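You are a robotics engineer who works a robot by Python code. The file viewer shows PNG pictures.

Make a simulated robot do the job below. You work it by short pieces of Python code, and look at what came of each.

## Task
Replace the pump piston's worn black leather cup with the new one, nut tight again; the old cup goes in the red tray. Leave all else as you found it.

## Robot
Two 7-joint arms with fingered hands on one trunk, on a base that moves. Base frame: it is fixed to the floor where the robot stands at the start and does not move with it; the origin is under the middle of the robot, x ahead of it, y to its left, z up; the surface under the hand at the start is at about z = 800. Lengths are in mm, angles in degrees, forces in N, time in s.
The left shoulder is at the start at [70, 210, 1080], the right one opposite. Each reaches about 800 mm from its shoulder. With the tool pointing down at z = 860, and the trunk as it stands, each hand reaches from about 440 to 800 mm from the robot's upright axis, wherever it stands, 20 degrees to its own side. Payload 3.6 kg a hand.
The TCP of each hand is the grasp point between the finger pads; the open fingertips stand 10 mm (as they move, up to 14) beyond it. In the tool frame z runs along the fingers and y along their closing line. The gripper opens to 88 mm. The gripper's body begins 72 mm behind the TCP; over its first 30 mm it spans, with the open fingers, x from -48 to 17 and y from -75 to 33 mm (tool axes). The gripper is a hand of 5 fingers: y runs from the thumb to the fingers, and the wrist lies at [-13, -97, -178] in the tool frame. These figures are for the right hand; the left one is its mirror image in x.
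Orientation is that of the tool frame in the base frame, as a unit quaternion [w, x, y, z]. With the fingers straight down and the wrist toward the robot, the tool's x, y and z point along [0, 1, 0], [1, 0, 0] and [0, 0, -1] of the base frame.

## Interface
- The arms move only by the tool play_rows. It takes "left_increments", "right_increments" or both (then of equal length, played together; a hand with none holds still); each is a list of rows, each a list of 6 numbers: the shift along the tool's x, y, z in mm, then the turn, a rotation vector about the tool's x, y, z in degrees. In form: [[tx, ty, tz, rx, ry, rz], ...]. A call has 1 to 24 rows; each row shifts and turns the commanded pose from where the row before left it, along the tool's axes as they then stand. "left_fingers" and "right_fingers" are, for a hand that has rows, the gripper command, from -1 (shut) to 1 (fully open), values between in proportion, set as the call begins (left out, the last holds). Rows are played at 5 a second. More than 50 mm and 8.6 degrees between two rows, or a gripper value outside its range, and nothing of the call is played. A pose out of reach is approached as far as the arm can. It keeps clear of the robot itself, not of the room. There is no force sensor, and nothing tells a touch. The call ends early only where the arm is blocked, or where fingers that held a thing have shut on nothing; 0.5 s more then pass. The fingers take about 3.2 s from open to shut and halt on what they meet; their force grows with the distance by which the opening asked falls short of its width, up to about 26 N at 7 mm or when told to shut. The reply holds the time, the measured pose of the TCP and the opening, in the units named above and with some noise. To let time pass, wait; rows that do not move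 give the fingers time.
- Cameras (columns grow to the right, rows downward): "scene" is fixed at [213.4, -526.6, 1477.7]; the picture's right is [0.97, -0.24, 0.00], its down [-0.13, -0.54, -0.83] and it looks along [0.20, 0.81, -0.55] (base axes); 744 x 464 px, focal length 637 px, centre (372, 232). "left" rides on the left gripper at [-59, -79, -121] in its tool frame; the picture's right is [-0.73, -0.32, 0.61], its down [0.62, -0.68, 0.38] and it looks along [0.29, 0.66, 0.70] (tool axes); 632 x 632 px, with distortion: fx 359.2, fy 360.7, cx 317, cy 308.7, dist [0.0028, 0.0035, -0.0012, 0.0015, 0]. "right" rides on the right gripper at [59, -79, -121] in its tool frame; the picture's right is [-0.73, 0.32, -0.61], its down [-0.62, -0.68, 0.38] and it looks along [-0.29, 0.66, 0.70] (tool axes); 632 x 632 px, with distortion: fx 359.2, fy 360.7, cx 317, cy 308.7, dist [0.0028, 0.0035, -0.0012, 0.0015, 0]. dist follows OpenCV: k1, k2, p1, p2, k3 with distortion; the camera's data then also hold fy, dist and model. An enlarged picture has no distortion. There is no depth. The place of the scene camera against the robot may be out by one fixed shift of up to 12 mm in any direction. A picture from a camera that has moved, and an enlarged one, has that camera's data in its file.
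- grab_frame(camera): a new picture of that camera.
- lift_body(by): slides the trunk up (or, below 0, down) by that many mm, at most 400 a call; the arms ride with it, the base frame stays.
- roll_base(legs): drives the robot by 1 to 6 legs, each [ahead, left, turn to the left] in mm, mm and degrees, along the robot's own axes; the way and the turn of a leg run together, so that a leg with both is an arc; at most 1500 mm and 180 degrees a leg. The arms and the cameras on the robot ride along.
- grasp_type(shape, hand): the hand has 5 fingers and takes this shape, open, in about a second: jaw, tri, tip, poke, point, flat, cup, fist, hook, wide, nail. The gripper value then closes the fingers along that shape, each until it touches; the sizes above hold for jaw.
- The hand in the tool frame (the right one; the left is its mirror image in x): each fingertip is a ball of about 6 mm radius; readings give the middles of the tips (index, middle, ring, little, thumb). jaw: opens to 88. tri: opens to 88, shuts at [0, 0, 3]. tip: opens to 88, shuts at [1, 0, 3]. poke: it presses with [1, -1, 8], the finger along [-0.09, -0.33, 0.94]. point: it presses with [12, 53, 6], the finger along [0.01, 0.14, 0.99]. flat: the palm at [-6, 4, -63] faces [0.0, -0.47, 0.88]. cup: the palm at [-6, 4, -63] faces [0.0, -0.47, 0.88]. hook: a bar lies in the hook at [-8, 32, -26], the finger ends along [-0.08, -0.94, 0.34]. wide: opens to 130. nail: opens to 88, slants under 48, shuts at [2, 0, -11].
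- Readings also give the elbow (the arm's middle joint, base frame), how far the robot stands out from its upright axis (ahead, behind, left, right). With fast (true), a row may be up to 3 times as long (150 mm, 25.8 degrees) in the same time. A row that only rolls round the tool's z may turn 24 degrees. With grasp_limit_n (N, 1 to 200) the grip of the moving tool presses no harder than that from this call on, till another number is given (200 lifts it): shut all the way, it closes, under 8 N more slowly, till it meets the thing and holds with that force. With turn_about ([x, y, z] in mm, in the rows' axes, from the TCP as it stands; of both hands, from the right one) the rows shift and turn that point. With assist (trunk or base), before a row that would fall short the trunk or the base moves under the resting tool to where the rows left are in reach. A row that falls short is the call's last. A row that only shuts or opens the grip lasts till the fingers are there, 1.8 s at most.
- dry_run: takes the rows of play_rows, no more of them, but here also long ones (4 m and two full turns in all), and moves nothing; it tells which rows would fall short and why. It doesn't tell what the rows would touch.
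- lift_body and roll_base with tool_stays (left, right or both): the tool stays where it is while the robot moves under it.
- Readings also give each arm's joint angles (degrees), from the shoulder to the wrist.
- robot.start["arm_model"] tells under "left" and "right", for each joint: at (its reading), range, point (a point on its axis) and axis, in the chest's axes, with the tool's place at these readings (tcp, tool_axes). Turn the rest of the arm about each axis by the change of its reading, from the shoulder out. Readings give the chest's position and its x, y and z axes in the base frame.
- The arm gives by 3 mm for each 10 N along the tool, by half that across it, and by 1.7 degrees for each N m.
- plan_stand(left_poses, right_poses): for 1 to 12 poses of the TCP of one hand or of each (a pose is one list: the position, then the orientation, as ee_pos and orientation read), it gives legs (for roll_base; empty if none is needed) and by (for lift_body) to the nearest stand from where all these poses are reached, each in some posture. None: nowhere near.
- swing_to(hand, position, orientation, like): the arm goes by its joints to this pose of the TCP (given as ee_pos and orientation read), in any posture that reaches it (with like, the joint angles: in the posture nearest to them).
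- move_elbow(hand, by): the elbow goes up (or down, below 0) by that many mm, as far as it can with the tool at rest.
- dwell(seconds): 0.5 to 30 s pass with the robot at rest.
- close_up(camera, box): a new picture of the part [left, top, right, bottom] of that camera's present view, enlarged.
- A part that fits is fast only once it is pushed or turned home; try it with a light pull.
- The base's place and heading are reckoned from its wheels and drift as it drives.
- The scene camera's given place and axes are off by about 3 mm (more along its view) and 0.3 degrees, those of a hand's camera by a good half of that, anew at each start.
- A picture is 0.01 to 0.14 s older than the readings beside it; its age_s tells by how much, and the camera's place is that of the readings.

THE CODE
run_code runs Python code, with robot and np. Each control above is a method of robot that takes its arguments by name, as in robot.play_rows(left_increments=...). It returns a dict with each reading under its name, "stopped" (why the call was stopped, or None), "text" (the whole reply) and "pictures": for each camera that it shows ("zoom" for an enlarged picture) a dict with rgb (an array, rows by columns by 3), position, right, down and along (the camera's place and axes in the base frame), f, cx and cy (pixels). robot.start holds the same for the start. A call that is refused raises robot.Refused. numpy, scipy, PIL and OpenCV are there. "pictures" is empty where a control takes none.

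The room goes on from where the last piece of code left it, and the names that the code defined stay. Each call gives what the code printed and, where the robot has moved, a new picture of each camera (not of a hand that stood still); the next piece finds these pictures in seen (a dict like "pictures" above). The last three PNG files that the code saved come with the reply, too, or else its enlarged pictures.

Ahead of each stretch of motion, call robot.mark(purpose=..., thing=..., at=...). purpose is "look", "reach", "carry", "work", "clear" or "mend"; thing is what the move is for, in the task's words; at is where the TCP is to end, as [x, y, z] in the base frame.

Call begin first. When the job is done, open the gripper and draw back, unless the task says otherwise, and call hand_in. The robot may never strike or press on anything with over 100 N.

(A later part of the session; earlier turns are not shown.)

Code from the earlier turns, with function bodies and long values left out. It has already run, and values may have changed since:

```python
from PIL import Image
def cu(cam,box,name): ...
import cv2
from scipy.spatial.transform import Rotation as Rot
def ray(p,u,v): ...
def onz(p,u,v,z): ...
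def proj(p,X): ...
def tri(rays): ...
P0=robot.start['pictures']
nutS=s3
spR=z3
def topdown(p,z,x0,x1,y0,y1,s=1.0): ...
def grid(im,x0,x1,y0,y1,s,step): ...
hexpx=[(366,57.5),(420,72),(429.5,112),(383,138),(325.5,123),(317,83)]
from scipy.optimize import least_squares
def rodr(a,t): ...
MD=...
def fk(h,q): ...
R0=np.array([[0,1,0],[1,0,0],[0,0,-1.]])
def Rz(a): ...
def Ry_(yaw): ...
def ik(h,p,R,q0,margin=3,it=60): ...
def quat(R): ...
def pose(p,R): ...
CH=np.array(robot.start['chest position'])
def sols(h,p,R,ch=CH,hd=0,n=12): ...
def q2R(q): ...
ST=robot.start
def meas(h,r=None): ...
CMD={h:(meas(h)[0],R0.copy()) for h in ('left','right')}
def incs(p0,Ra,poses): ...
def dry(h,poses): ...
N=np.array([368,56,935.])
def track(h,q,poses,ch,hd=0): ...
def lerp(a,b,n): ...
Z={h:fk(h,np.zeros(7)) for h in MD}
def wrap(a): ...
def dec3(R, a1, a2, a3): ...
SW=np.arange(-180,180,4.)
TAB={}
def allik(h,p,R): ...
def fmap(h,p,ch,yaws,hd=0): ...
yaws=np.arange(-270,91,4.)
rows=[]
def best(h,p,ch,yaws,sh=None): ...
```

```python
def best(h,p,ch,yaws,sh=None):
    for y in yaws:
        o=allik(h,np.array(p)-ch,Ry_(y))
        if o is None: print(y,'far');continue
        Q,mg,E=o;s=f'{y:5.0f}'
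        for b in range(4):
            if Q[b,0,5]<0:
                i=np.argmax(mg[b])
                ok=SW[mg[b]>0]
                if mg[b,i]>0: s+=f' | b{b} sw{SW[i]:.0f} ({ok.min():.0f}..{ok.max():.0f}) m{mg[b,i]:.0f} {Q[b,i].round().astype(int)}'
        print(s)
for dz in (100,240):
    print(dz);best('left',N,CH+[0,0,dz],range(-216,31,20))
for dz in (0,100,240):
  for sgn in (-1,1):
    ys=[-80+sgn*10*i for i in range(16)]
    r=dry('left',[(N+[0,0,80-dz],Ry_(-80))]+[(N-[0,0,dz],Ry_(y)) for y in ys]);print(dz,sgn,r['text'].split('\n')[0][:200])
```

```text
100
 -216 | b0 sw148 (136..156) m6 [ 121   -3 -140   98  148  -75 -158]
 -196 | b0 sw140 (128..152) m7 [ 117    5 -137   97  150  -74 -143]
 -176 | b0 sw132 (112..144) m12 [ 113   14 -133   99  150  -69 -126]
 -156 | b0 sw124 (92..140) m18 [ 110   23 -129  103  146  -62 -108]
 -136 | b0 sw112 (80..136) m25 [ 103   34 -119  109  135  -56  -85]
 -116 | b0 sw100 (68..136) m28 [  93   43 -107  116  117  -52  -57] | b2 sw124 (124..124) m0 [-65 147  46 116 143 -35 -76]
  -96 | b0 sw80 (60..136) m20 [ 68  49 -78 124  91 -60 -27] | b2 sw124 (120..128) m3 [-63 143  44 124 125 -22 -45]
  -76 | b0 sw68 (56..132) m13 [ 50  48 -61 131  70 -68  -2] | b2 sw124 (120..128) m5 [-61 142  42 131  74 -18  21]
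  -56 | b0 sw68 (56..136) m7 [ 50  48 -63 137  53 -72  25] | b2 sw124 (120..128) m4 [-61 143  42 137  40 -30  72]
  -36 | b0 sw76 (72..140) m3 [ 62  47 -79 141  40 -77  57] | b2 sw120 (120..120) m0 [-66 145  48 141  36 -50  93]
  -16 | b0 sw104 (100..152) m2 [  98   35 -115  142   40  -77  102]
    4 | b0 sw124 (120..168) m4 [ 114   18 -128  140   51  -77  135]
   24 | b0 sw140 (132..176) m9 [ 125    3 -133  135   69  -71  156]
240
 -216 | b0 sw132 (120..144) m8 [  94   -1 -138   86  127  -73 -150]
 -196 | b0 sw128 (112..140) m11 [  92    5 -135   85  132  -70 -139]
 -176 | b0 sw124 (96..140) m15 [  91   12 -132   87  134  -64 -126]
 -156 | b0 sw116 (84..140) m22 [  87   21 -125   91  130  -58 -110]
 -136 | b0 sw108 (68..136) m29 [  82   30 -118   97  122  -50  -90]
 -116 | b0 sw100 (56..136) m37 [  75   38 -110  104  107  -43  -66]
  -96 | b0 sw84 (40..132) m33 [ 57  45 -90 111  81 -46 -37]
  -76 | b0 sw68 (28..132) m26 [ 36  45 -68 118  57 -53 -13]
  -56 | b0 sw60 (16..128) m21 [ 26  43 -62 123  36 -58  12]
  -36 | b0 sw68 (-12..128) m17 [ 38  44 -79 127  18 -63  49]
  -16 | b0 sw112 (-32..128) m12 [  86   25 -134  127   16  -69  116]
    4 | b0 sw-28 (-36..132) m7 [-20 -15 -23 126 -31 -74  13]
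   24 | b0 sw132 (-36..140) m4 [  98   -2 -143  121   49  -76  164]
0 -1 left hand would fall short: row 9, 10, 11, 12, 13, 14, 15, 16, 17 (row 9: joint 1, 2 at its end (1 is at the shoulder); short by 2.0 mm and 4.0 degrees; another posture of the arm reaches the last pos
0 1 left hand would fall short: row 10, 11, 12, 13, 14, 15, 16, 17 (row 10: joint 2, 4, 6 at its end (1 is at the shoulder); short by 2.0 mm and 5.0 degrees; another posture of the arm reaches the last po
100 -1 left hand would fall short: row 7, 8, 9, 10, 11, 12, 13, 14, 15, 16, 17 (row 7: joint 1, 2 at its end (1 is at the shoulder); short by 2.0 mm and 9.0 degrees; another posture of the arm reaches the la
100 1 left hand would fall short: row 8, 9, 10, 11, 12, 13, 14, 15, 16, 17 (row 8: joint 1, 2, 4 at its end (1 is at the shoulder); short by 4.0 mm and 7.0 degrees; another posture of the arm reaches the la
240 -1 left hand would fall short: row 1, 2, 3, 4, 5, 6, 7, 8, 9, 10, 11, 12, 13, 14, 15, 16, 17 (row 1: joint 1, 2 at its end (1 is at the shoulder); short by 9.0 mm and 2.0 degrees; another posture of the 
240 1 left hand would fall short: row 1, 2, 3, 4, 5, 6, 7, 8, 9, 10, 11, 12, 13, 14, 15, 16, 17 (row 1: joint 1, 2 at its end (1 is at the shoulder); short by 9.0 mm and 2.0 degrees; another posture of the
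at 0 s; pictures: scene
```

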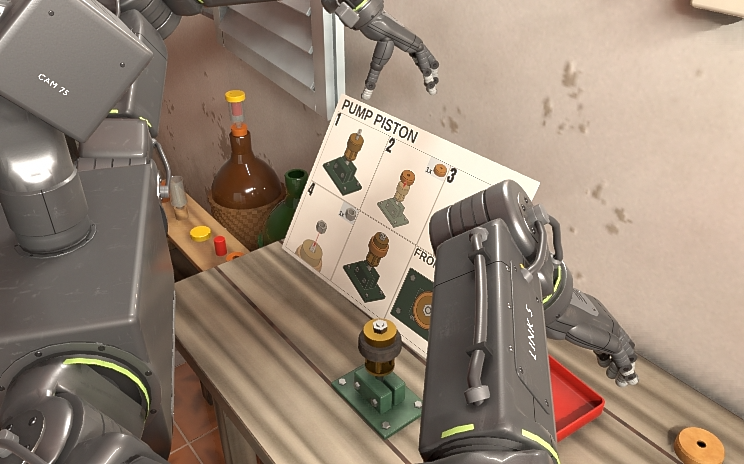

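```python
U=np.array([np.cos(np.radians(24)),np.sin(np.radians(24)),0]);V=np.array([-U[1],U[0],0])
print('wall u',onz(P0['right'],0,73,805)@U,onz(P0['right'],308,227,805)@U,'front u',onz(P0['scene'],178,340,805)@U,onz(P0['scene'],275,462,805)@U)
for px in ((340,118),(345,20),(218,45)):
    o,d=ray(P0['scene'],*px);print(o+d*(705-o@U)/(d@U))
for dz in (100,130,160):
    print('dz',dz);best('right',[728,-130,818],CH+[0,0,dz],[-15,0,15,30])
dz=130;ch=CH+[0,0,dz]
print('spanner');best('right',[460,-237,825],ch,[-66,114]);best('right',[460,-237,900],ch,[-66])
print('nut');
for y in (-20,10,40,70,100): best('right',N-100*Ry_(y)[:,0],ch,[y])
print('piston');best('right',N+[0,0,-15],ch,[0,20,40,60,80,100]);best('right',N+[0,0,40],ch,[20,40,60,80,100])
LW=np.array([345,190,1020.]);print('left wait');best('left',LW,ch,[-60,-80,-100,-120])
def handcam(h,p,R):
    p0=P0[h];pm,Rm=meas(h,robot.start);D=R@Rm.T
    c=dict(p0);c['position']=p+D@(p0['position']-pm)
    for k in ('right','down','along'): c[k]=D@p0[k]
    return c
for y in (-60,-80,-100,-120): print(y,proj(handcam('left',LW,Ry_(y)),N))
```

```text
wall u 709.618601417189 715.2668807536924 front u 186.84517962509312 191.746249468689
[450.9  720.57 925.9 ]
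[ 461.76  696.19 1137.46]
[ 220.1  1238.96  942.94]
dz 100
  -15 | b0 sw28 (-144..144) m19 [ 63  -3 -32  21   4 -51  39]
    0 | b0 sw40 (-144..144) m25 [ 62   3 -42  27  25 -47  21]
   15 | b0 sw-4 (-144..144) m18 [ 62  -4   2  20   6 -46 -16]
30 far
dz 130
-15 far
0 far
15 far
30 far
dz 160
-15 far
0 far
15 far
30 far
spanner
  -66 | b0 sw128 (124..132) m5 [  96   29 -140  107   59  -76  157]
  114 | b0 sw116 (76..136) m22 [  83   48 -120   78  137  -59 -108]
  -66 | b0 sw132 (128..132) m3 [ 111   29 -144  115   68  -76  155]
nut
  -20 | b0 sw140 (132..156) m7 [ 120   -6 -133  137   64  -73  164]
   10 | b0 sw116 (104..152) m8 [ 104   24 -126  136   39  -72  117]
   40 | b0 sw88 (56..144) m20 [ 77  39 -96 124  44 -61  56]
   70 | b0 sw96 (44..144) m38 [  85   31 -102  106   76  -41   10]
  100 | b0 sw104 (48..132) m39 [  90   16 -108   86  118  -42  -46]
piston
    0 | b0 sw136 (120..156) m13 [ 114  -10 -130  122   58  -67  143]
   20 | b0 sw128 (100..164) m18 [ 109    0 -129  125   43  -63  125]
   40 | b0 sw104 (68..164) m18 [  92   18 -115  126   36  -62   87]
   60 | b0 sw84 (48..152) m20 [ 73  27 -97 124  44 -59  46]
   80 | b0 sw80 (44..148) m26 [ 69  29 -90 118  62 -53  12]
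  100 | b0 sw88 (48..148) m33 [ 77  27 -97 111  86 -47 -19]
   20 | b0 sw124 (104..172) m15 [ 113    6 -120  129   52  -65  117]
   40 | b0 sw104 (80..176) m14 [  97   20 -109  130   46  -64   84]
   60 | b0 sw84 (60..164) m17 [ 78  28 -91 127  53 -63  45]
   80 | b0 sw80 (52..152) m23 [ 74  29 -86 121  69 -58  13]
  100 | b0 sw92 (56..156) m30 [ 86  27 -97 114  93 -48 -17]
left wait
  -60 | b0 sw64 (64..96) m1 [ 14  64  -8 143  82 -77  -5] | b2 sw96 (96..148) m1 [-55  97  50 143  90 -46  -2]
  -80 | b0 sw76 (64..104) m9 [ 33  73 -31 135  99 -69 -28] | b2 sw100 (100..136) m9 [-52 103  46 135 111 -47 -35]
 -100 | b0 sw92 (72..108) m16 [ 92  75 -95 128 118 -63 -54] | b2 sw108 (100..136) m16 [-48 112  39 128 129 -51 -64]
 -120 | b0 sw104 (84..116) m16 [ 116   65 -124  122  132  -65  -79] | b2 sw120 (104..136) m19 [-44 125  31 122 145 -56 -91]
-60 [[380.82 240.47]]
-80 [[333.36 272.69]]
-100 [[296.82 313.81]]
-120 [[270.67 362.72]]
at 0 s; pictures: none, as the robot has not moved
```

```python
for dz in (0,100,150,200):
    D=np.array([0,0,dz])
    r=dry('right',[(np.array([460,-237,900])-D,Ry_(-66)),(np.array([460,-237,822])-D,Ry_(-66)),(np.array([460,-237,880])-D,Ry_(-66)),(N-D-160*Ry_(39)[:,0],Ry_(39))]+[(N-D-95*Ry_(y)[:,0],Ry_(y)) for y in (39,55,70,85)]);print(dz,r['text'].split('\n')[0])
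dz=180;ch=CH+[0,0,dz]
LW=np.array([335,190,1020.]);best('left',LW,ch,[-60,-70,-80,-100])
qa=MD['left']['at'];Q,mg,E=allik('left',LW-ch,Ry_(-70));qb=Q[0,np.argmax(mg[0])]
for t in np.linspace(0,1,7):
    P,R,pts,_=fk('left',qa+(qb-qa)*t);print(P+ch,(P+ch)@U,pts[3]+ch,R[:,2])
print(proj(handcam('left',LW,Ry_(-70)),N))
```

```text
0 every row is in reach
100 every row is in reach
150 every row is in reach
200 every row is in reach
  -60 | b0 sw60 (56..100) m1 [ -1  57  -3 143  73 -77 -11] | b2 sw100 (100..152) m1 [-64  98  46 143  77 -40   1]
  -70 | b0 sw64 (60..104) m5 [  4  61  -8 139  81 -75 -21] | b2 sw104 (104..152) m5 [-53 101  35 139  91 -37 -18]
  -80 | b0 sw72 (64..104) m8 [ 13  68 -19 136  90 -70 -31] | b2 sw108 (104..152) m8 [-50 106  31 136 105 -36 -37]
 -100 | b0 sw88 (72..112) m15 [ 61  75 -71 129 108 -63 -55] | b2 sw116 (108..136) m15 [-50 116  29 129 128 -40 -70]
[ 465.4  322.9 1316.5] 556.4993180360423 [ 114.   465.9 1428.8] [ 0.  0. -1.]
[ 446.34  350.05 1250.  ] 550.1256872119252 [ 106.37  492.82 1380.28] [-0.07  0.04 -1.  ]
[ 424.79  354.14 1183.81] 532.1073110387475 [ 101.16  510.19 1327.29] [-0.13  0.06 -0.99]
[ 402.4   336.72 1123.46] 504.5672299071395 [  98.79  517.33 1271.79] [-0.16  0.08 -0.98]
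[ 380.03  300.81 1073.77] 469.5271235610618 [  99.44  513.97 1215.83] [-0.15  0.08 -0.99]
[ 357.79  250.53 1038.5 ] 428.7593132664015 [ 103.07  500.19 1161.53] [-0.09  0.06 -0.99]
[ 335.12  190.78 1020.23] 383.7437903200444 [ 109.4   476.47 1110.91] [ 0.  0. -1.]
[[345.47 260.53]]
at 0 s; pictures: scene
```

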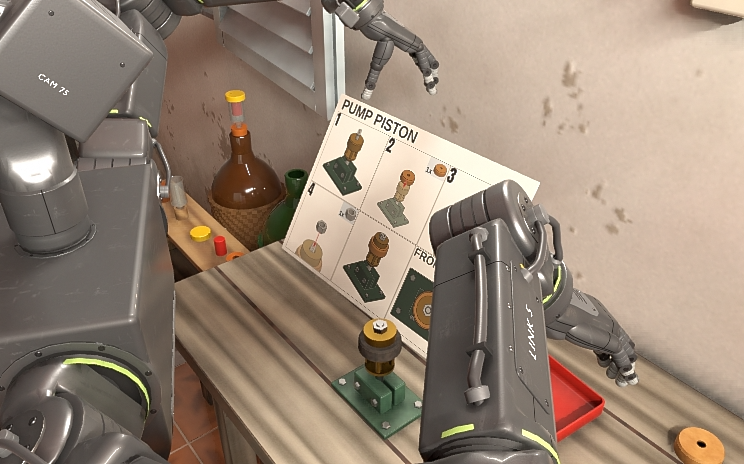

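```python
def upd(r,show=True):
    global ST
    if 'left_ee_pos' in r: ST=r
    if show:
        print('t',r.get('t'),'stopped',r['stopped'],'chest',r.get('chest position'),r.get('robot x, y, heading'))
        for h in ('left','right'):
            p,R=meas(h)
            print(h,p,'yaw %.1f'%np.degrees(np.arctan2(R[1,1],R[0,1])),'w',r[h+'_width'],'err',p-CMD[h][0],Rot.from_matrix(R@CMD[h][1].T).as_rotvec(degrees=True),'q',r[h+'_joint angles'])
        ex=[k for k in r if k not in robot.start]
        for k in ex: print(k,r[k])
    return r
LW=np.array([365,195,1010.]);print(proj(handcam('left',LW,Ry_(-70)),N))
robot.mark(purpose='reach',thing='nut',at=LW.tolist())
r=upd(robot.lift_body(by=180,tool_stays='right'))
r=robot.swing_to(hand='left',position=LW.tolist(),orientation=quat(Ry_(-70)),like=[35,60,-42,133,78,-68,-8])
CMD['left']=(LW,Ry_(-70));upd(r)
```

```text
[[369.89 232.95]]
t 3.3 stopped None chest [1.6, 0.1, 1260.6] [1.5, -2.9, -0.1]
left [ 467.9  322.9 1313.4] yaw 0.2 w 87.9 err [ -0.3   0.2 181.8] [-0.08 -0.08  0.16] q [-6.6, 120.8, 31.1, 108.5, 106.6, -68.1, 34.5]
right [ 489.8 -160.5 1036.5] yaw -0.2 w 87.3 err [ 0.2  0.3 -0.2] [-0.08  0.08 -0.16] q [99.1, 51.9, -109.9, 125.4, 49.2, -68.9, 84.6]
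t 5.8 stopped None chest [3.5, 0.6, 1259.8] [1.5, -2.9, -0.1]
left [ 365.2  195.2 1009.4] yaw -70.1 w 87.9 err [ 0.2  0.2 -0.6] [ 0.09  0.13 -0.08] q [27.2, 73.6, -37.0, 133.0, 86.4, -58.8, -22.0]
right [ 489.6 -161.  1036.5] yaw -0.2 w 87.3 err [ 0.  -0.2 -0.2] [-0.08  0.08 -0.16] q [99.3, 52.0, -109.9, 125.4, 49.3, -68.9, 84.6]
at 6 s; pictures: scene, left
```

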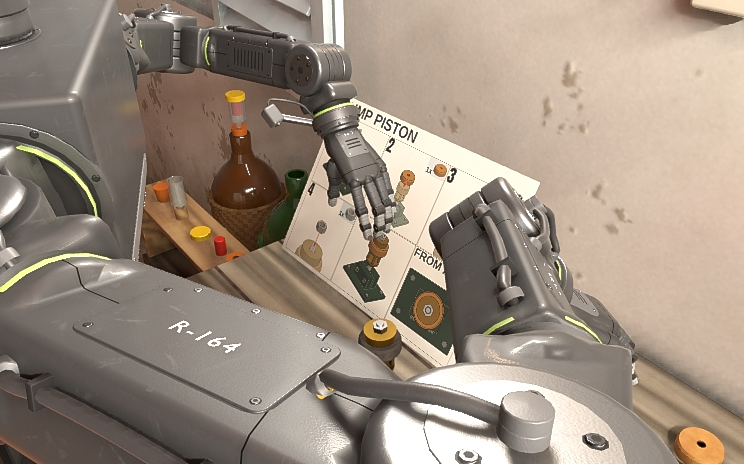

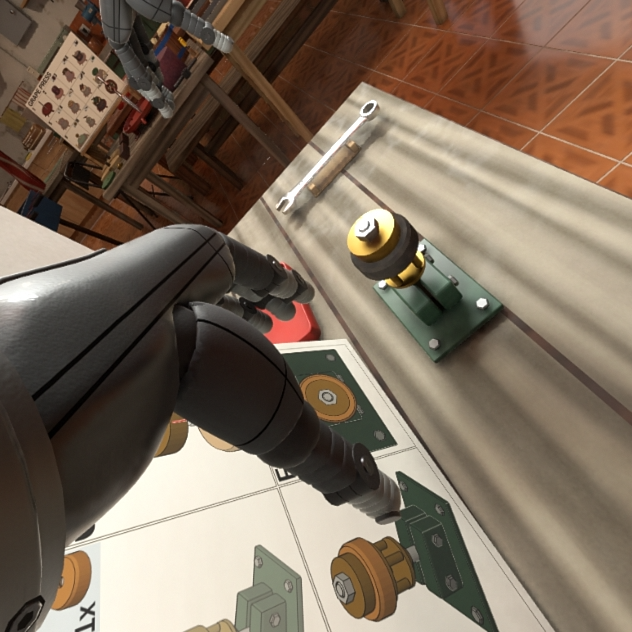

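```python
L1=seen['left']
nutL=cu('left',[335,195,435,295],'a.png')
spL=cu('left',[265,90,395,220],'b.png')
spL2=cu('left',[330,85,400,155],'c.png')
```

```text
at 6 s; pictures: a.png, b.png, c.png
```

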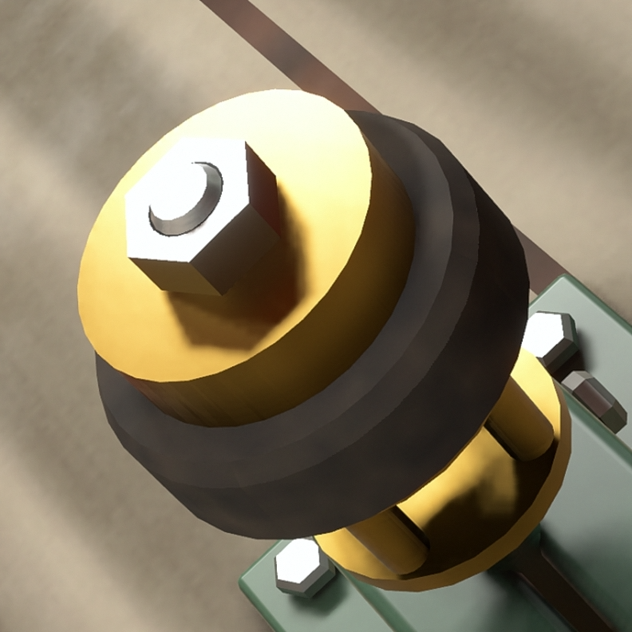

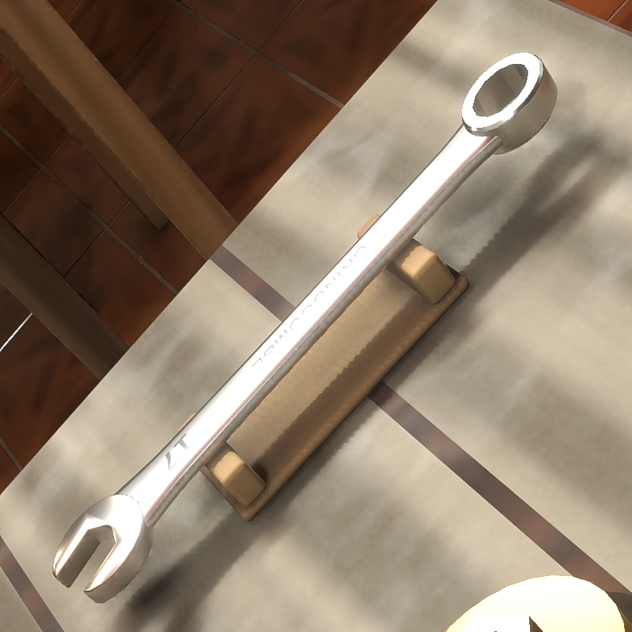

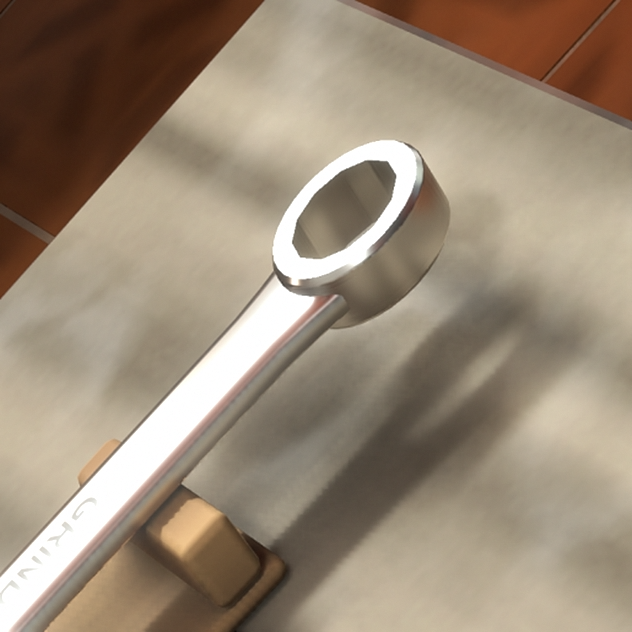

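```python
hexL=[(184,140),(245,141),(250,203),(190,264),(129,260),(125,199)]
cS=np.mean(hexpx,0);cL=np.mean(hexL,0)
Nn,e=tri([ray(nutS,*cS),ray(nutL,*cL)]);print(Nn,e)
def hexinfo(p,px,z):
    H=np.array([onz(p,*q,z) for q in px]);c=H.mean(0)
    print(z,c,'AF',np.linalg.norm(H-c,axis=1).mean()*np.sqrt(3),np.degrees(np.arctan2(*(H-c)[:,1::-1].T))%60);return H
H=hexinfo(nutL,hexL,Nn[2]);hexinfo(nutS,hexpx,Nn[2])
def zon(p,u,v,xy):
    X,e=tri([ray(p,u,v),(np.r_[xy[:2],0.],np.array([0,0,1.]))]);return X[2],e[0]*2
print('nut bottom',zon(nutL,220,295,H[3]),zon(nutL,160,290,H[4]),zon(nutL,276,176,H[1]))
# spanner
for nm,a,b in (('17',(322,183),(174,453)),('G',(290,447),(357,252)),('E',(307,294),(263,362)),('tipL',(302,43),(85,591)),('tipR',(345,40),(54,573)),('base corner',(242,188),(248,518)),('base c2',(194,503),(468,281)),('post1',(268,206),(229,467)),('post2',(231,481),(419,259))):
    X,e=tri([ray(spR,*a),ray(spL,*b)]);print(nm,X,np.round(e,2),'uv',X@U,X@V)
```

```text
[368.69  54.49 938.41] [1.3451590617326388, 1.3451590617325904]
938.4062548929402 [370.24  54.03 938.41] AF 16.904868025246195 [23.93 25.75 26.17 24.68 25.84 26.16]
938.4062548929402 [367.31  53.94 938.41] AF 16.925838644513906 [22.77 24.84 24.91 24.5  24.22 25.41]
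nut bottom (np.float64(931.1926105823187), 0.039988487746774555) (np.float64(931.1560066864649), 0.04345546124734177) (np.float64(930.6807643579589), 0.0020676713613730735)
17 [ 515.58 -213.51  824.88] [1.2 1.2] uv 384.158555256238 -404.7596118791669
G [ 439.33 -246.5   826.1 ] [1.17 1.17] uv 301.0883683736999 -403.8756120830049
E [ 480.04 -228.86  823.93] [0.08 0.08] uv 345.4480057086337 -404.3255105473559
tipL [ 556.32 -179.02  823.52] [0.66 0.66] uv 435.4064467652267 -389.820203185474
tipR [ 567.08 -192.93  826.14] [1.17 1.17] uv 439.5853990331365 -406.89964719103244
base corner [ 504.55 -193.67  802.53] [0.42 0.42] uv 382.1532930385389 -382.14765887416866
base c2 [ 415.29 -233.92  803.28] [0.11 0.11] uv 284.23969624365617 -382.60845035581394
post1 [ 500.39 -201.91  816.96] [0.62 0.62] uv 375.00223849437157 -387.9819459115959
post2 [ 423.92 -236.64  817.64] [0.01 0.01] uv 291.0239597433954 -388.60375071667056
at 6 s; pictures: none, as the robot has not moved
```

```python
def gw(w): return float(np.clip(w/44-1,-1,1))
def path(a,b,vmm=30,vdeg=7.5,n=None,ease=True):
    pa,Ra=np.array(a[0],float),a[1];pb,Rb=np.array(b[0],float),b[1]
    rv=Rot.from_matrix(Rb@Ra.T).as_rotvec()
    m=max(np.linalg.norm(pb-pa)/vmm,np.degrees(np.linalg.norm(rv))/vdeg)
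    if n is None: n=max(1,int(np.ceil(m+(1 if ease and m>1.5 else 0))))
    w=np.ones(n)
    if ease and n>2: w[0]=w[-1]=0.5
    s=np.cumsum(w)/w.sum()
    return [(pa+(pb-pa)*t,Rot.from_rotvec(rv*t).as_matrix()@Ra) for t in s]
def play(left=None,right=None,lf=None,rf=None,show=True,**kw):
    P={h:list(v) for h,v in (('left',left),('right',right)) if v is not None}
    n=max(len(v) for v in P.values())
    for h in P: P[h]+= [P[h][-1]]*(n-len(P[h]))
    for i in range(0,n,24):
        a=dict(kw)
        for h in P: a[h+'_increments']=incs(*CMD[h],P[h][i:i+24])
        if i==0:
            if lf is not None:a['left_fingers']=lf
            if rf is not None:a['right_fingers']=rf
        r=robot.play_rows(**a)
        for h in P: CMD[h]=(np.array(P[h][i:i+24][-1][0],float),P[h][i:i+24][-1][1])
        if r['stopped'] or any('short' in k for k in r):
            print('!!',r['text']);upd(r,True);raise RuntimeError('stopped')
    return upd(r,show)
def uv(u,v,z): return U*u+V*v+np.array([0,0,z])
SG=uv(335,-404.3,824.5)
robot.mark(purpose='reach',thing='spanner',at=SG.tolist())
pp=path(CMD['right'],(SG+[0,0,45],Ry_(-66)))
print(dry('right',pp)['text'])
r=play(right=pp,rf=gw(40));print(r['right_fingertips'],r['pictures'].keys())
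```

```text
every row is in reach
right fingertips at the last pose, as now bent (base frame): [[494.0, -276.0, 867.0], [482.0, -283.0, 866.0], [469.0, -289.0, 869.0], [456.0, -292.0, 885.0], [450.0, -188.0, 868.0]]
t 9.0 stopped None chest [3.7, 0.9, 1260.2] [1.5, -2.9, -0.1]
left [ 365.   195.1 1009.8] yaw -70.0 w 87.9 err [ 0.   0.1 -0.2] [0.09 0.13 0.04] q [27.2, 73.6, -37.0, 133.1, 86.3, -58.8, -21.8]
right [ 468.1 -233.1  868.3] yaw -65.9 w 39.6 err [-2.38 -0.01 -1.2 ] [0.11 0.02 0.13] q [90.2, 32.6, -132.3, 105.3, 55.4, -81.2, 152.8]
right joints allow a turn about the tool's z of [40.0, -100.0]
[[4.9, 26.3, 3.0], [-8.3, 25.6, 3.2], [-23.2, 27.5, 0.1], [-36.2, 28.3, -9.7], [0.4, -25.7, 3.1]] dict_keys([])
at 9 s; pictures: scene, right
```

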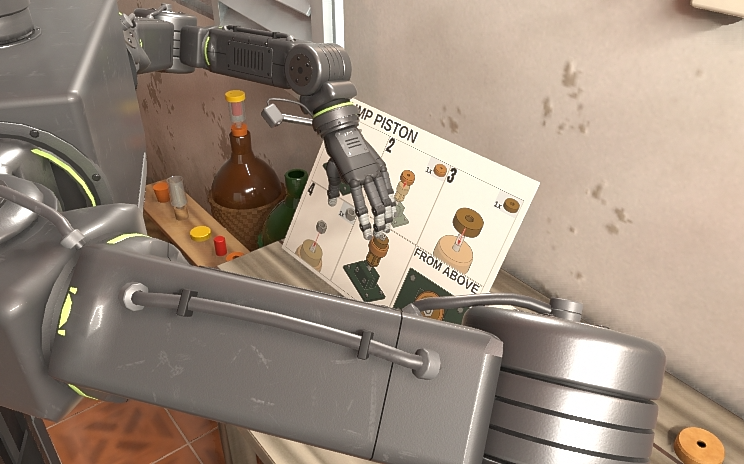

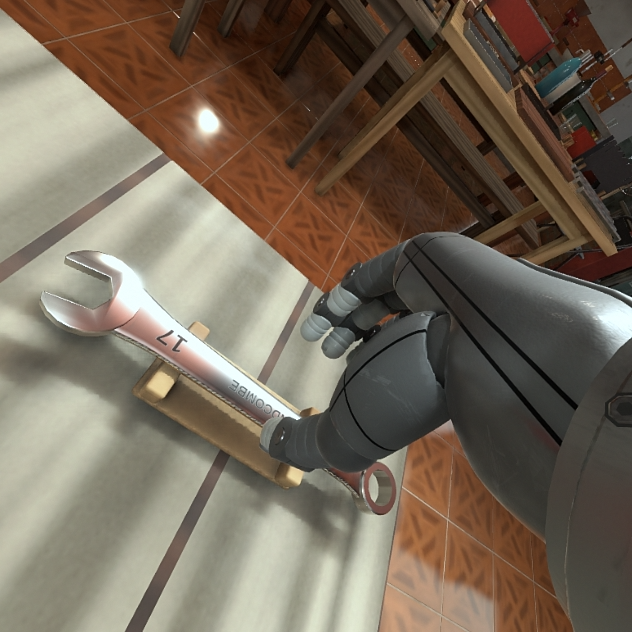

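```python
sp2=cu('right',[30,230,310,510],'a.png')
sp3=cu('right',[30,230,160,360],'b.png')
def topuv(p,z,c,hd,half,s,step=10,name=None):
    # top view, up = heading hd, centred on c; half=(along,across)
    Rr=Rz(-hd);q=dict(p);q['position']=Rr@(np.array(p['position'])-np.r_[c[:2],0])
    for k in ('right','down','along'):q[k]=Rr@np.array(p[k])
    im=topdown(q,z,-half[0],half[0],-half[1],half[1],s)
    g=grid(im,-half[0],half[0],-half[1],half[1],s,step)
    im=cv2.addWeighted(im,0.5,g,0.5,0)
    if name: Image.fromarray(im).save(name)
    return im
a=topuv(sp3,825,uv(422,-404.3,0),24,(40,25),10);b=topuv(spR,825,uv(422,-404.3,0),24,(40,25),10)
Image.fromarray(np.hstack([a,b])).save('c.png')
```

```text
at 9 s; pictures: a.png, b.png, c.png
```

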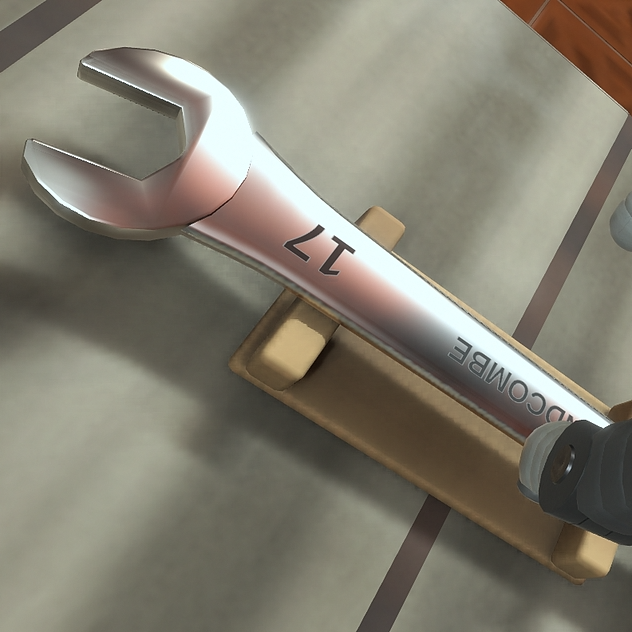

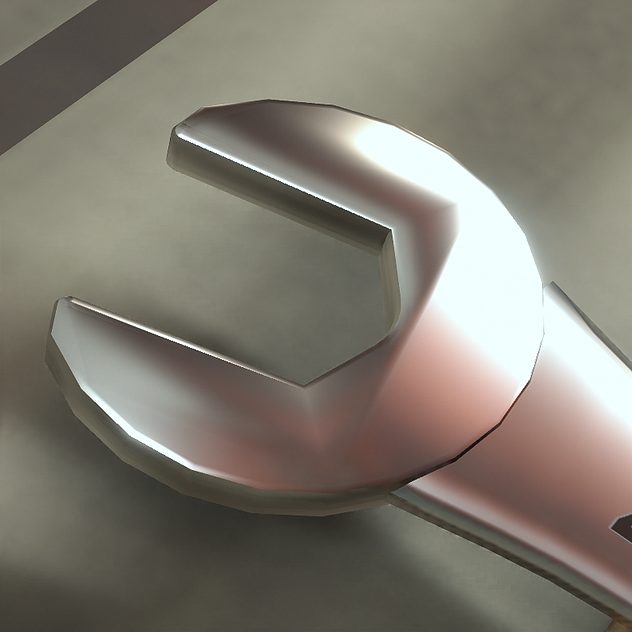

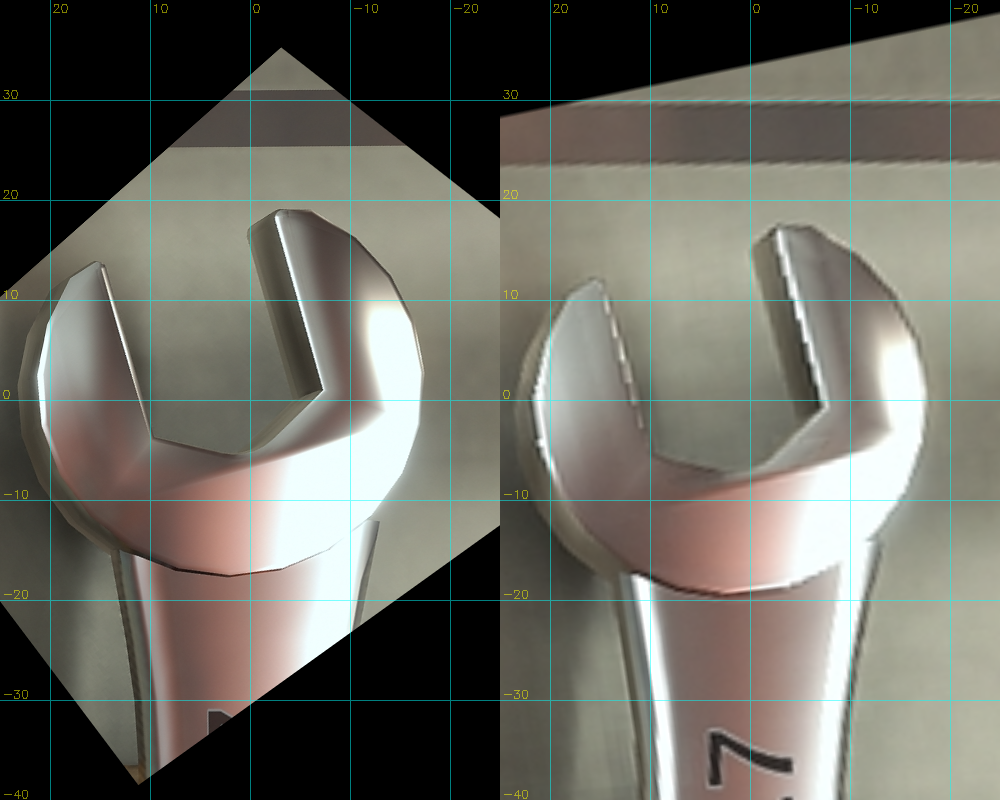

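```python
for nm,a,b,c in (('17',(322,183),(174,453),(320,250)),('E',(307,294),(263,362),(463,351)),('base',(242,188),(248,518),(230,365))):
    for rs in ([ray(spR,*a),ray(sp2,*c)],[ray(spL,*b),ray(sp2,*c)]):
        X,e=tri(rs);print(nm,X,np.round(e,2),'uv %.1f %.1f'%(X@U,X@V))
A=onz(sp3,391,229,825);print(A,zon(sp3,381,254,A))
A=onz(sp3,176,135,825);print(A,zon(sp3,170,168,A))
topuv(sp2,824,uv(370,-404.3,0),24,(70,40),6,name='a.png');
```

```text
17 [ 517.26 -216.94  815.43] [0.11 0.11] uv 384.3 -408.6
17 [ 515.86 -211.95  825.92] [0.22 0.22] uv 385.1 -403.4
E [ 481.17 -231.11  818.62] [0.22 0.22] uv 345.6 -406.8
E [ 481.01 -229.36  823.13] [0.69 0.69] uv 346.1 -405.2
base [ 506.24 -195.79  794.39] [0.11 0.11] uv 382.8 -384.8
base [ 505.31 -193.46  802.48] [0.37 0.37] uv 382.9 -382.3
[ 553.88 -203.93  825.  ] (np.float64(819.7414167056767), 0.12218339520613233)
[ 567.81 -192.39  825.  ] (np.float64(818.8563819333858), 0.15981301704983297)
at 9 s; pictures: a.png
```

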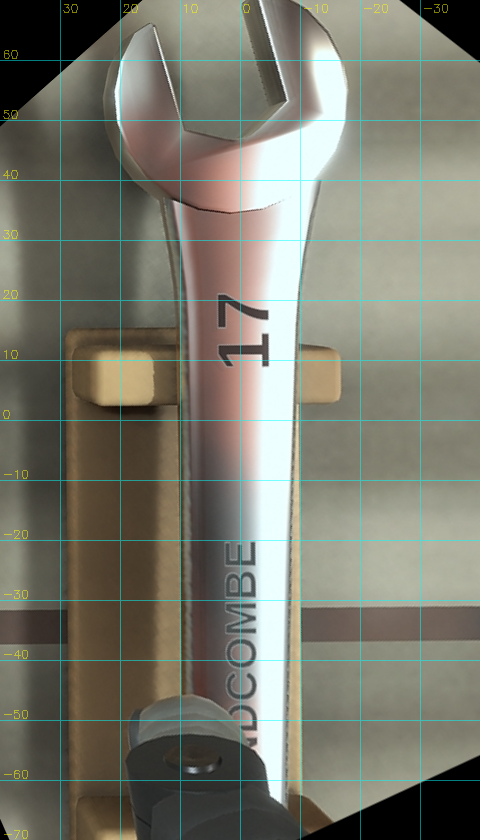

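```python
SG=uv(336,-404.3,824.3)
r=play(right=path(CMD['right'],(SG,Ry_(-66)),vmm=18),rf=gw(28));print(r['right_fingertips'])
g1=cu('left',[300,115,380,195],'a.png');g2=cu('right',[230,290,390,450],'b.png')
def tips(h):
    p,R=meas(h);return p+np.array(ST[h+'_fingertips'])@R.T
print(tips('right'),proj(g1,tips('right')),proj(g2,tips('right')))
```

```text
t 10.3 stopped None chest [3.8, 0.9, 1259.6] [1.5, -2.9, -0.1]
left [ 365.1  195.1 1009.9] yaw -70.0 w 87.9 err [ 0.1  0.1 -0.1] [0.09 0.13 0.04] q [27.3, 73.6, -37.0, 133.1, 86.4, -58.9, -21.7]
right [ 469.  -233.6  823. ] yaw -65.9 w 26.9 err [-2.39 -0.92 -1.3 ] [0.11 0.02 0.13] q [84.5, 29.2, -133.8, 98.2, 53.0, -77.2, 154.2]
right joints allow a turn about the tool's z of [40.0, -360.0]
[[4.5, 19.5, 3.3], [-8.9, 19.3, 3.7], [-22.7, 21.6, 0.0], [-36.2, 21.2, -10.7], [0.7, -20.1, 3.1]]
[[ 481.08 -249.55  819.66]
 [ 468.76 -254.84  819.26]
 [ 457.11 -262.59  822.95]
 [ 444.63 -267.77  833.64]
 [ 461.42 -214.96  819.94]] [[156.16 340.03]
 [204.91 290.28]
 [238.7  219.83]
 [257.08 127.84]
 [247.89 397.51]] [[314.9  214.59]
 [394.02 283.3 ]
 [499.64 325.79]
 [638.42 369.85]
 [210.15 533.3 ]]
at 10 s; pictures: scene, right, a.png, b.png
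```

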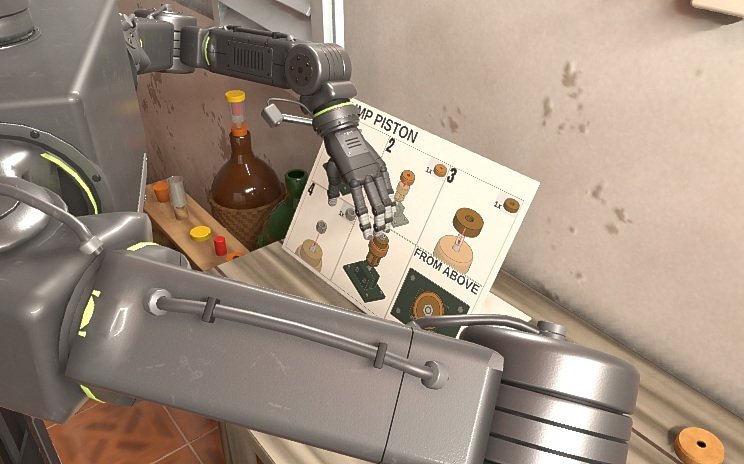

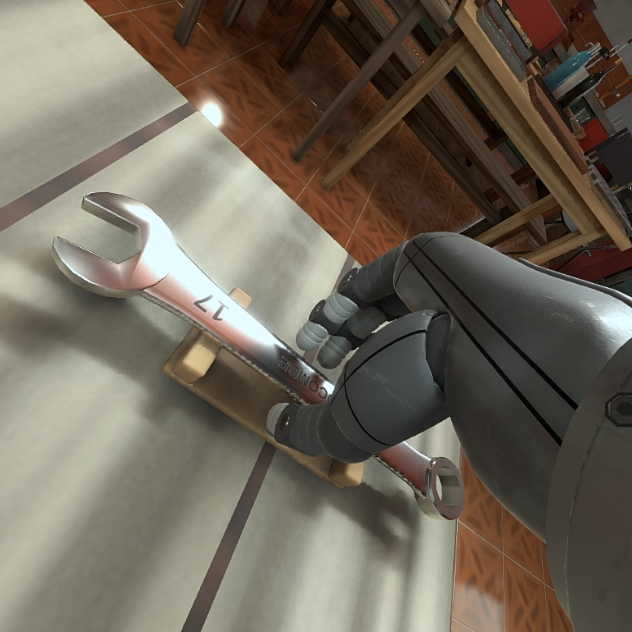

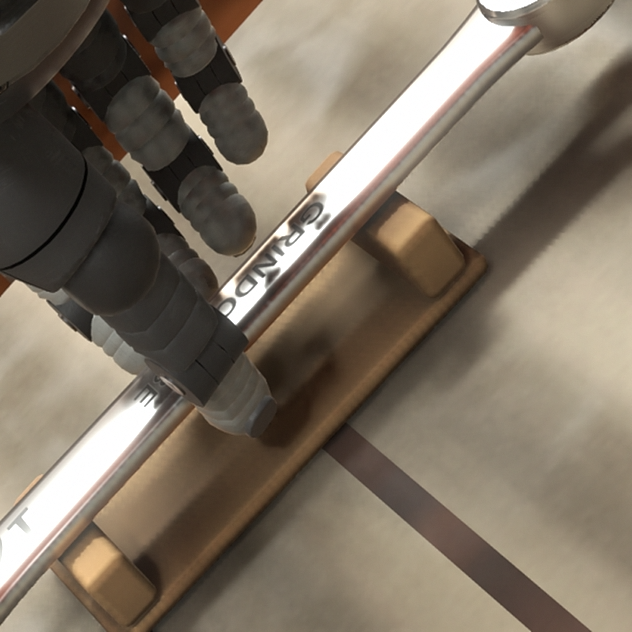

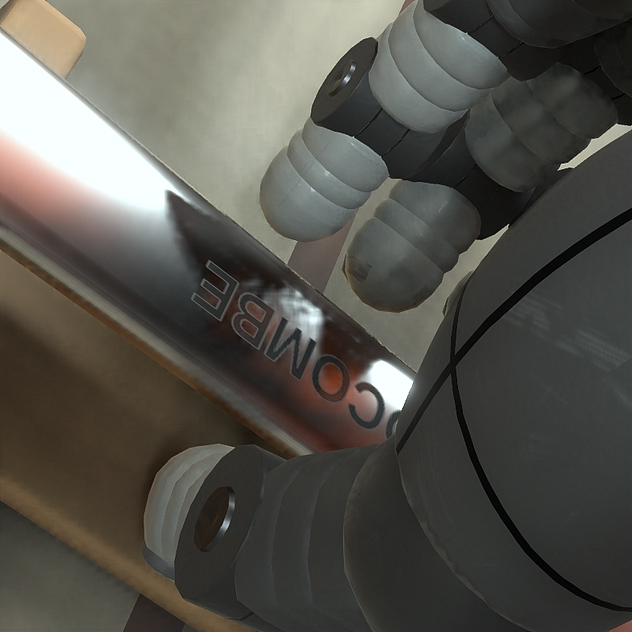

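```python
print(tri([ray(g2,215,287),ray(spL,263,362)]),tri([ray(g2,215,287),ray(sp2,463,351)]))
def sync(h,n=6,rot=False):
    ps=[];Rs=[]
    p,R=meas(h);CMD[h]=(p,R if rot else CMD[h][1])
sync('right')
r=play(right=[CMD['right']],rf=-1);print(r['right_fingertips'])
SP_PICK=meas('right')
g1=cu('left',[265,90,395,220],'a.png');g2=cu('right',[230,290,390,450],'b.png');g3=cu('right',[40,170,190,320],'c.png')
print(robot.grab_frame(camera='right').keys())
```

```text
(array([ 480.97, -229.82,  822.86]), [0.5145042449360959, 0.5145042449360407]) (array([ 481.57, -228.06,  824.57]), [0.08327351776178162, 0.08327351776177648])
t 12.0 stopped None chest [3.8, 1.0, 1259.6] [1.5, -2.9, -0.1]
left [ 365.1  195.2 1009.8] yaw -70.0 w 87.9 err [ 0.1  0.2 -0.2] [0.09 0.13 0.04] q [27.3, 73.6, -37.0, 133.1, 86.4, -58.9, -21.7]
right [ 469.  -233.8  821.7] yaw -65.9 w 10.4 err [ 0.  -0.2 -1.3] [0.11 0.02 0.13] q [84.4, 29.2, -133.8, 98.2, 53.0, -77.3, 154.3]
right joints allow a turn about the tool's z of [40.0, -360.0]
[[5.9, 12.7, 2.7], [-8.4, 10.2, 3.1], [-22.9, 9.2, -0.6], [-35.9, 8.4, -10.2], [1.3, -13.8, 2.1]]
dict_keys(['stopped', 'text', 'taken', 'pictures'])
at 12 s; pictures: scene, right, a.png, b.png, c.png
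```

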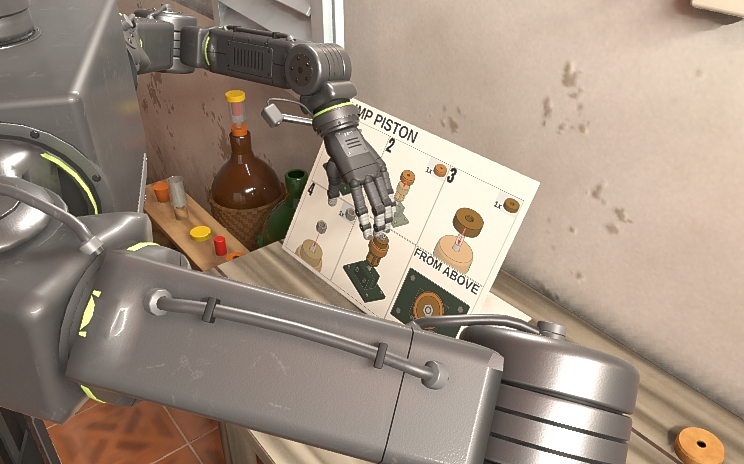

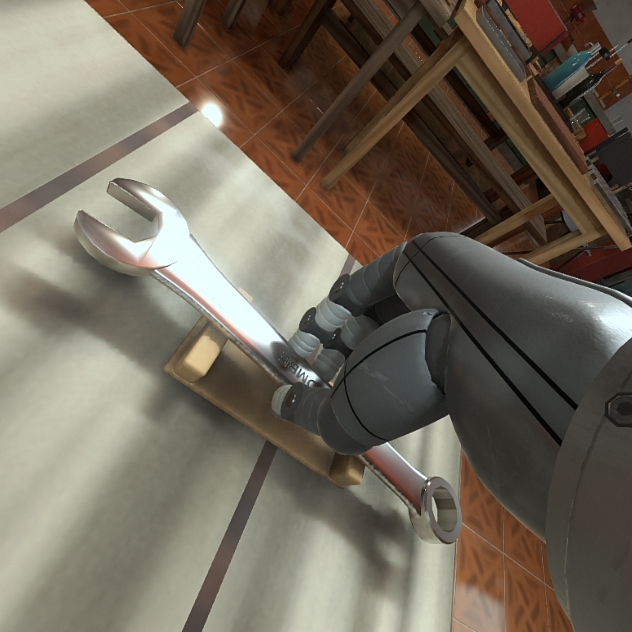

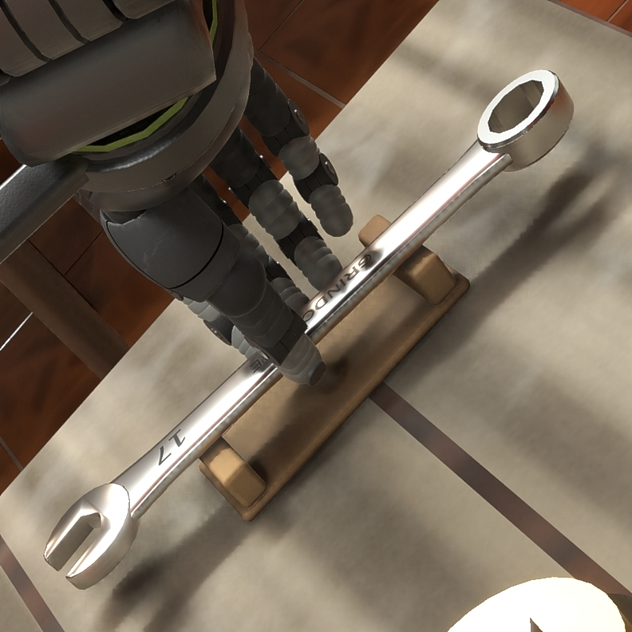

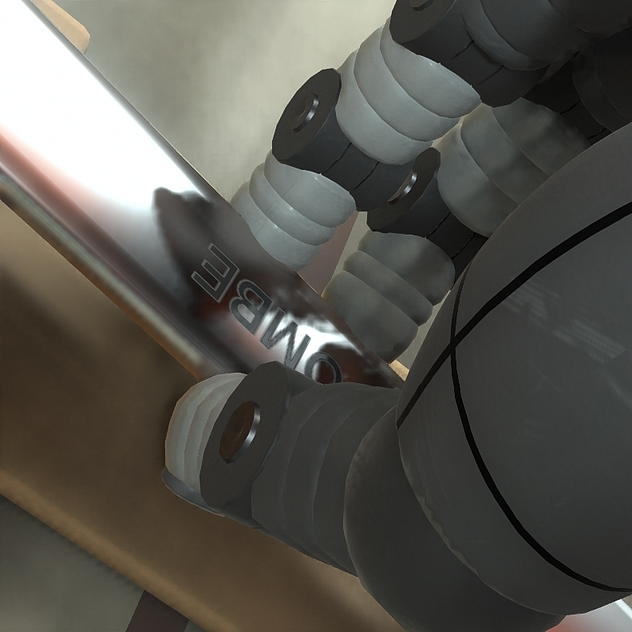

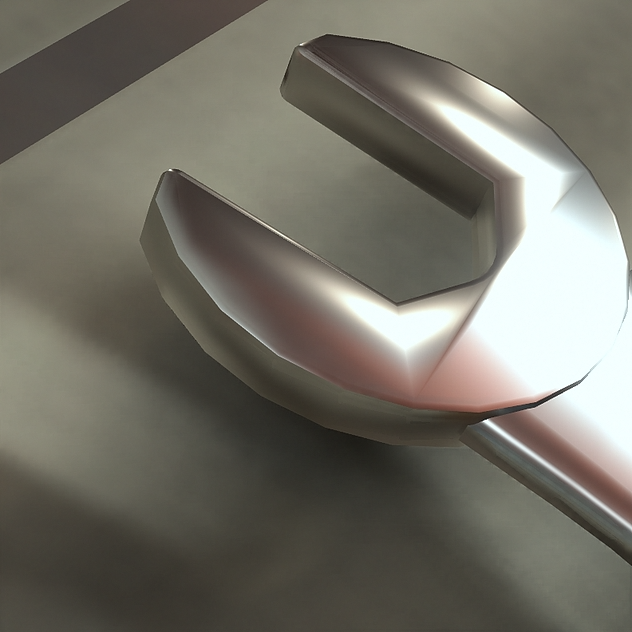

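```python
# spanner model: origin at nut seat on head's top face, x along opening, z up
M=np.array([onz(sp3,*q,825) for q in ((178,133),(391,229),(304,387),(70,298))])
dx_=(M[0]-M[1])+(M[3]-M[2]);dx_/=np.linalg.norm(dx_);print('opening heading',np.degrees(np.arctan2(dx_[1],dx_[0])),np.linalg.norm(M[1]-M[2]))
Rs0=np.c_[dx_,np.cross([0,0,1],dx_),[0,0,1]];O0=(M[1]+M[2])/2+dx_*5.0
ring=onz(spL,501,90,826.5);p17=onz(sp2,320,250,824);pE=onz(sp2,463,351,824)
SM=(np.vstack([M,ring,p17,pE])-O0)@Rs0;print(SM,O0)
def fitpose(obs,O,R):
    def f(x):
        Rr=Rot.from_rotvec(x[3:]).as_matrix()@R;res=[]
        for cam,i,px in obs:
            X=O+x[:3]+Rr@SM[i];o,d=ray(cam,*px);dist=np.linalg.norm(X-o)
            res+=list(np.cross(X-o,d)*150/dist)
        return res
    s=least_squares(f,np.zeros(6));return O+s.x[:3],Rot.from_rotvec(s.x[3:]).as_matrix()@R,np.abs(s.fun).max()
R1=seen['right']
obs=[(g3,0,(299,49)),(g3,1,(496,181)),(g3,2,(398,303)),(g3,3,(175,170)),(g2,6,(214,272)),(R1,4,(443,510)),(g1,4,(517,107)),(g1,5,(170,448)),(g1,0,(45,558)),(g1,3,(68,577))]
O,R,e=fitpose(obs,O0,Rs0);print(O,Rot.from_matrix(R@Rz(-15)).as_euler('ZYX',degrees=True),e)
O,R,e=fitpose(obs[:6],O0,Rs0);print(O,Rot.from_matrix(R@Rz(-15)).as_euler('ZYX',degrees=True),e)
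```

```text
opening heading 39.47049648968608 17.695853992734577
[[  13.13   -9.07    0.  ]
 [  -4.91   -8.85    0.  ]
 [  -5.09    8.85    0.  ]
 [  12.88    9.07    0.  ]
 [-179.5    46.13    1.5 ]
 [ -39.92    8.3    -1.  ]
 [ -76.24   18.21   -1.  ]] [ 552.05 -193.97  825.  ]
[ 557.14 -203.59  824.39] [17.26 -0.37  1.77] 0.33312348168247824
[ 557.11 -203.62  824.34] [17.26 -0.42  1.97] 0.24330918658186643
at 12 s; pictures: none, as the robot has not moved
```

```python
from scipy.interpolate import PchipInterpolator
p,Rt=meas('right');SPt=(Rt.T@(O-p),Rt.T@R);print(SPt[0])
def sp2tool(O,R):
    Rt=R@SPt[1].T;return O-Rt@SPt[0],Rt
def flow(wps,vmm=35,vdeg=7.8):
    Pp=np.array([w[0] for w in wps],float);Rl=[w[1] for w in wps]
    rv=[Rot.from_matrix(Rl[i+1]@Rl[i].T).as_rotvec() for i in range(len(wps)-1)]
    d=[max(np.linalg.norm(Pp[i+1]-Pp[i])/vmm,np.degrees(np.linalg.norm(rv[i]))/vdeg,1e-3) for i in range(len(rv))]
    s=np.r_[0,np.cumsum(d)];f=PchipInterpolator(s,Pp)
    n=int(np.ceil(s[-1]+1.2));w=np.ones(n)
    if n>2:w[0]=w[-1]=0.4
    out=[]
    for t in np.cumsum(w)/w.sum()*s[-1]:
        i=min(np.searchsorted(s,t-1e-9)-1,len(rv)-1);out.append((f(min(t,s[-1])),Rot.from_rotvec(rv[i]*min(1,(t-s[i])/d[i])).as_matrix()@Rl[i]))
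    return out
N=np.array([369.5,54.2,938.2])
B=onz(L1,347,341,802);print('board corner uv',B@U,B@V,'piston',N@U,N@V)
hd=85.2
pre=sp2tool(N+[0,0,2]-36*Rz(hd)[:,0],Rz(hd))
p0,Rc=CMD['right']
mid=path((p0,Rc),pre,n=5,ease=False)[3]
pp=flow([(p0,Rc),(p0+[0,0,30],Rc),(np.r_[mid[0][:2],pre[0][2]],mid[1]),pre],vmm=30)
print(len(pp),dry('right',pp+[sp2tool(N,Rz(hd+a)) for a in (0,20,40,60,80,100)])['text'])
```

```text
[92.75  8.46 -2.61]
board corner uv 463.0756129891013 -133.26215256824258 piston 359.6001726536494 -100.7750258122792
10 every row is in reach
right fingertips at the last pose, as now bent (base frame): [[458.0, 55.0, 934.0], [472.0, 52.0, 934.0], [487.0, 49.0, 937.0], [500.0, 47.0, 948.0], [461.0, 28.0, 934.0]]
at 12 s; pictures: scene
```

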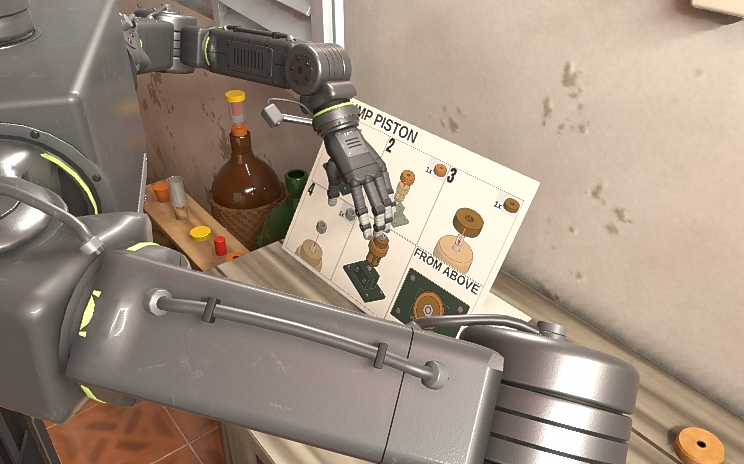

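```python
pp=flow([(p0,Rc),(p0+[0,0,30],Rc),(np.r_[mid[0][:2],pre[0][2]],mid[1]),pre],vmm=22,vdeg=6)
robot.mark(purpose='carry',thing='spanner',at=pre[0].tolist())
r=play(right=pp);print(r['right_fingertips'])
def cuat(cam,X,half,name):
    c=robot.grab_frame(camera=cam)['pictures'][cam];u,v=proj(c,X)[0];H,W=c['rgb'].shape[:2]
    u=np.clip(u,half,W-half);v=np.clip(v,half,H-half)
    return cu(cam,[int(u-half),int(v-half),int(u+half),int(v+half)],name)
a1=cuat('left',N+[0,-20,0],55,'a.png');a2=cuat('right',N+[0,-20,0],110,'b.png')
```

```text
t 15.4 stopped None chest [2.9, 1.5, 1260.3] [1.5, -2.9, -0.1]
left [ 365.2  195.9 1010.1] yaw -70.0 w 87.9 err [0.2 0.9 0.1] [0.09 0.13 0.04] q [27.3, 73.5, -37.0, 133.1, 86.3, -58.9, -21.8]
right [339.9 -68.4 939. ] yaw -13.1 w 9.8 err [2.37 1.81 0.65] [-0.22  0.03 -0.14] q [107.6, 1.4, -140.2, 138.1, 45.4, -81.2, 161.2]
right joints allow a turn about the tool's z of [10.0, -90.0]
[[5.2, 12.1, 3.5], [-9.5, 12.5, 3.7], [-23.0, 8.1, -0.1], [-35.9, 8.4, -10.2], [0.0, -11.7, 1.6]]
at 15 s; pictures: scene, right, a.png, b.png
```

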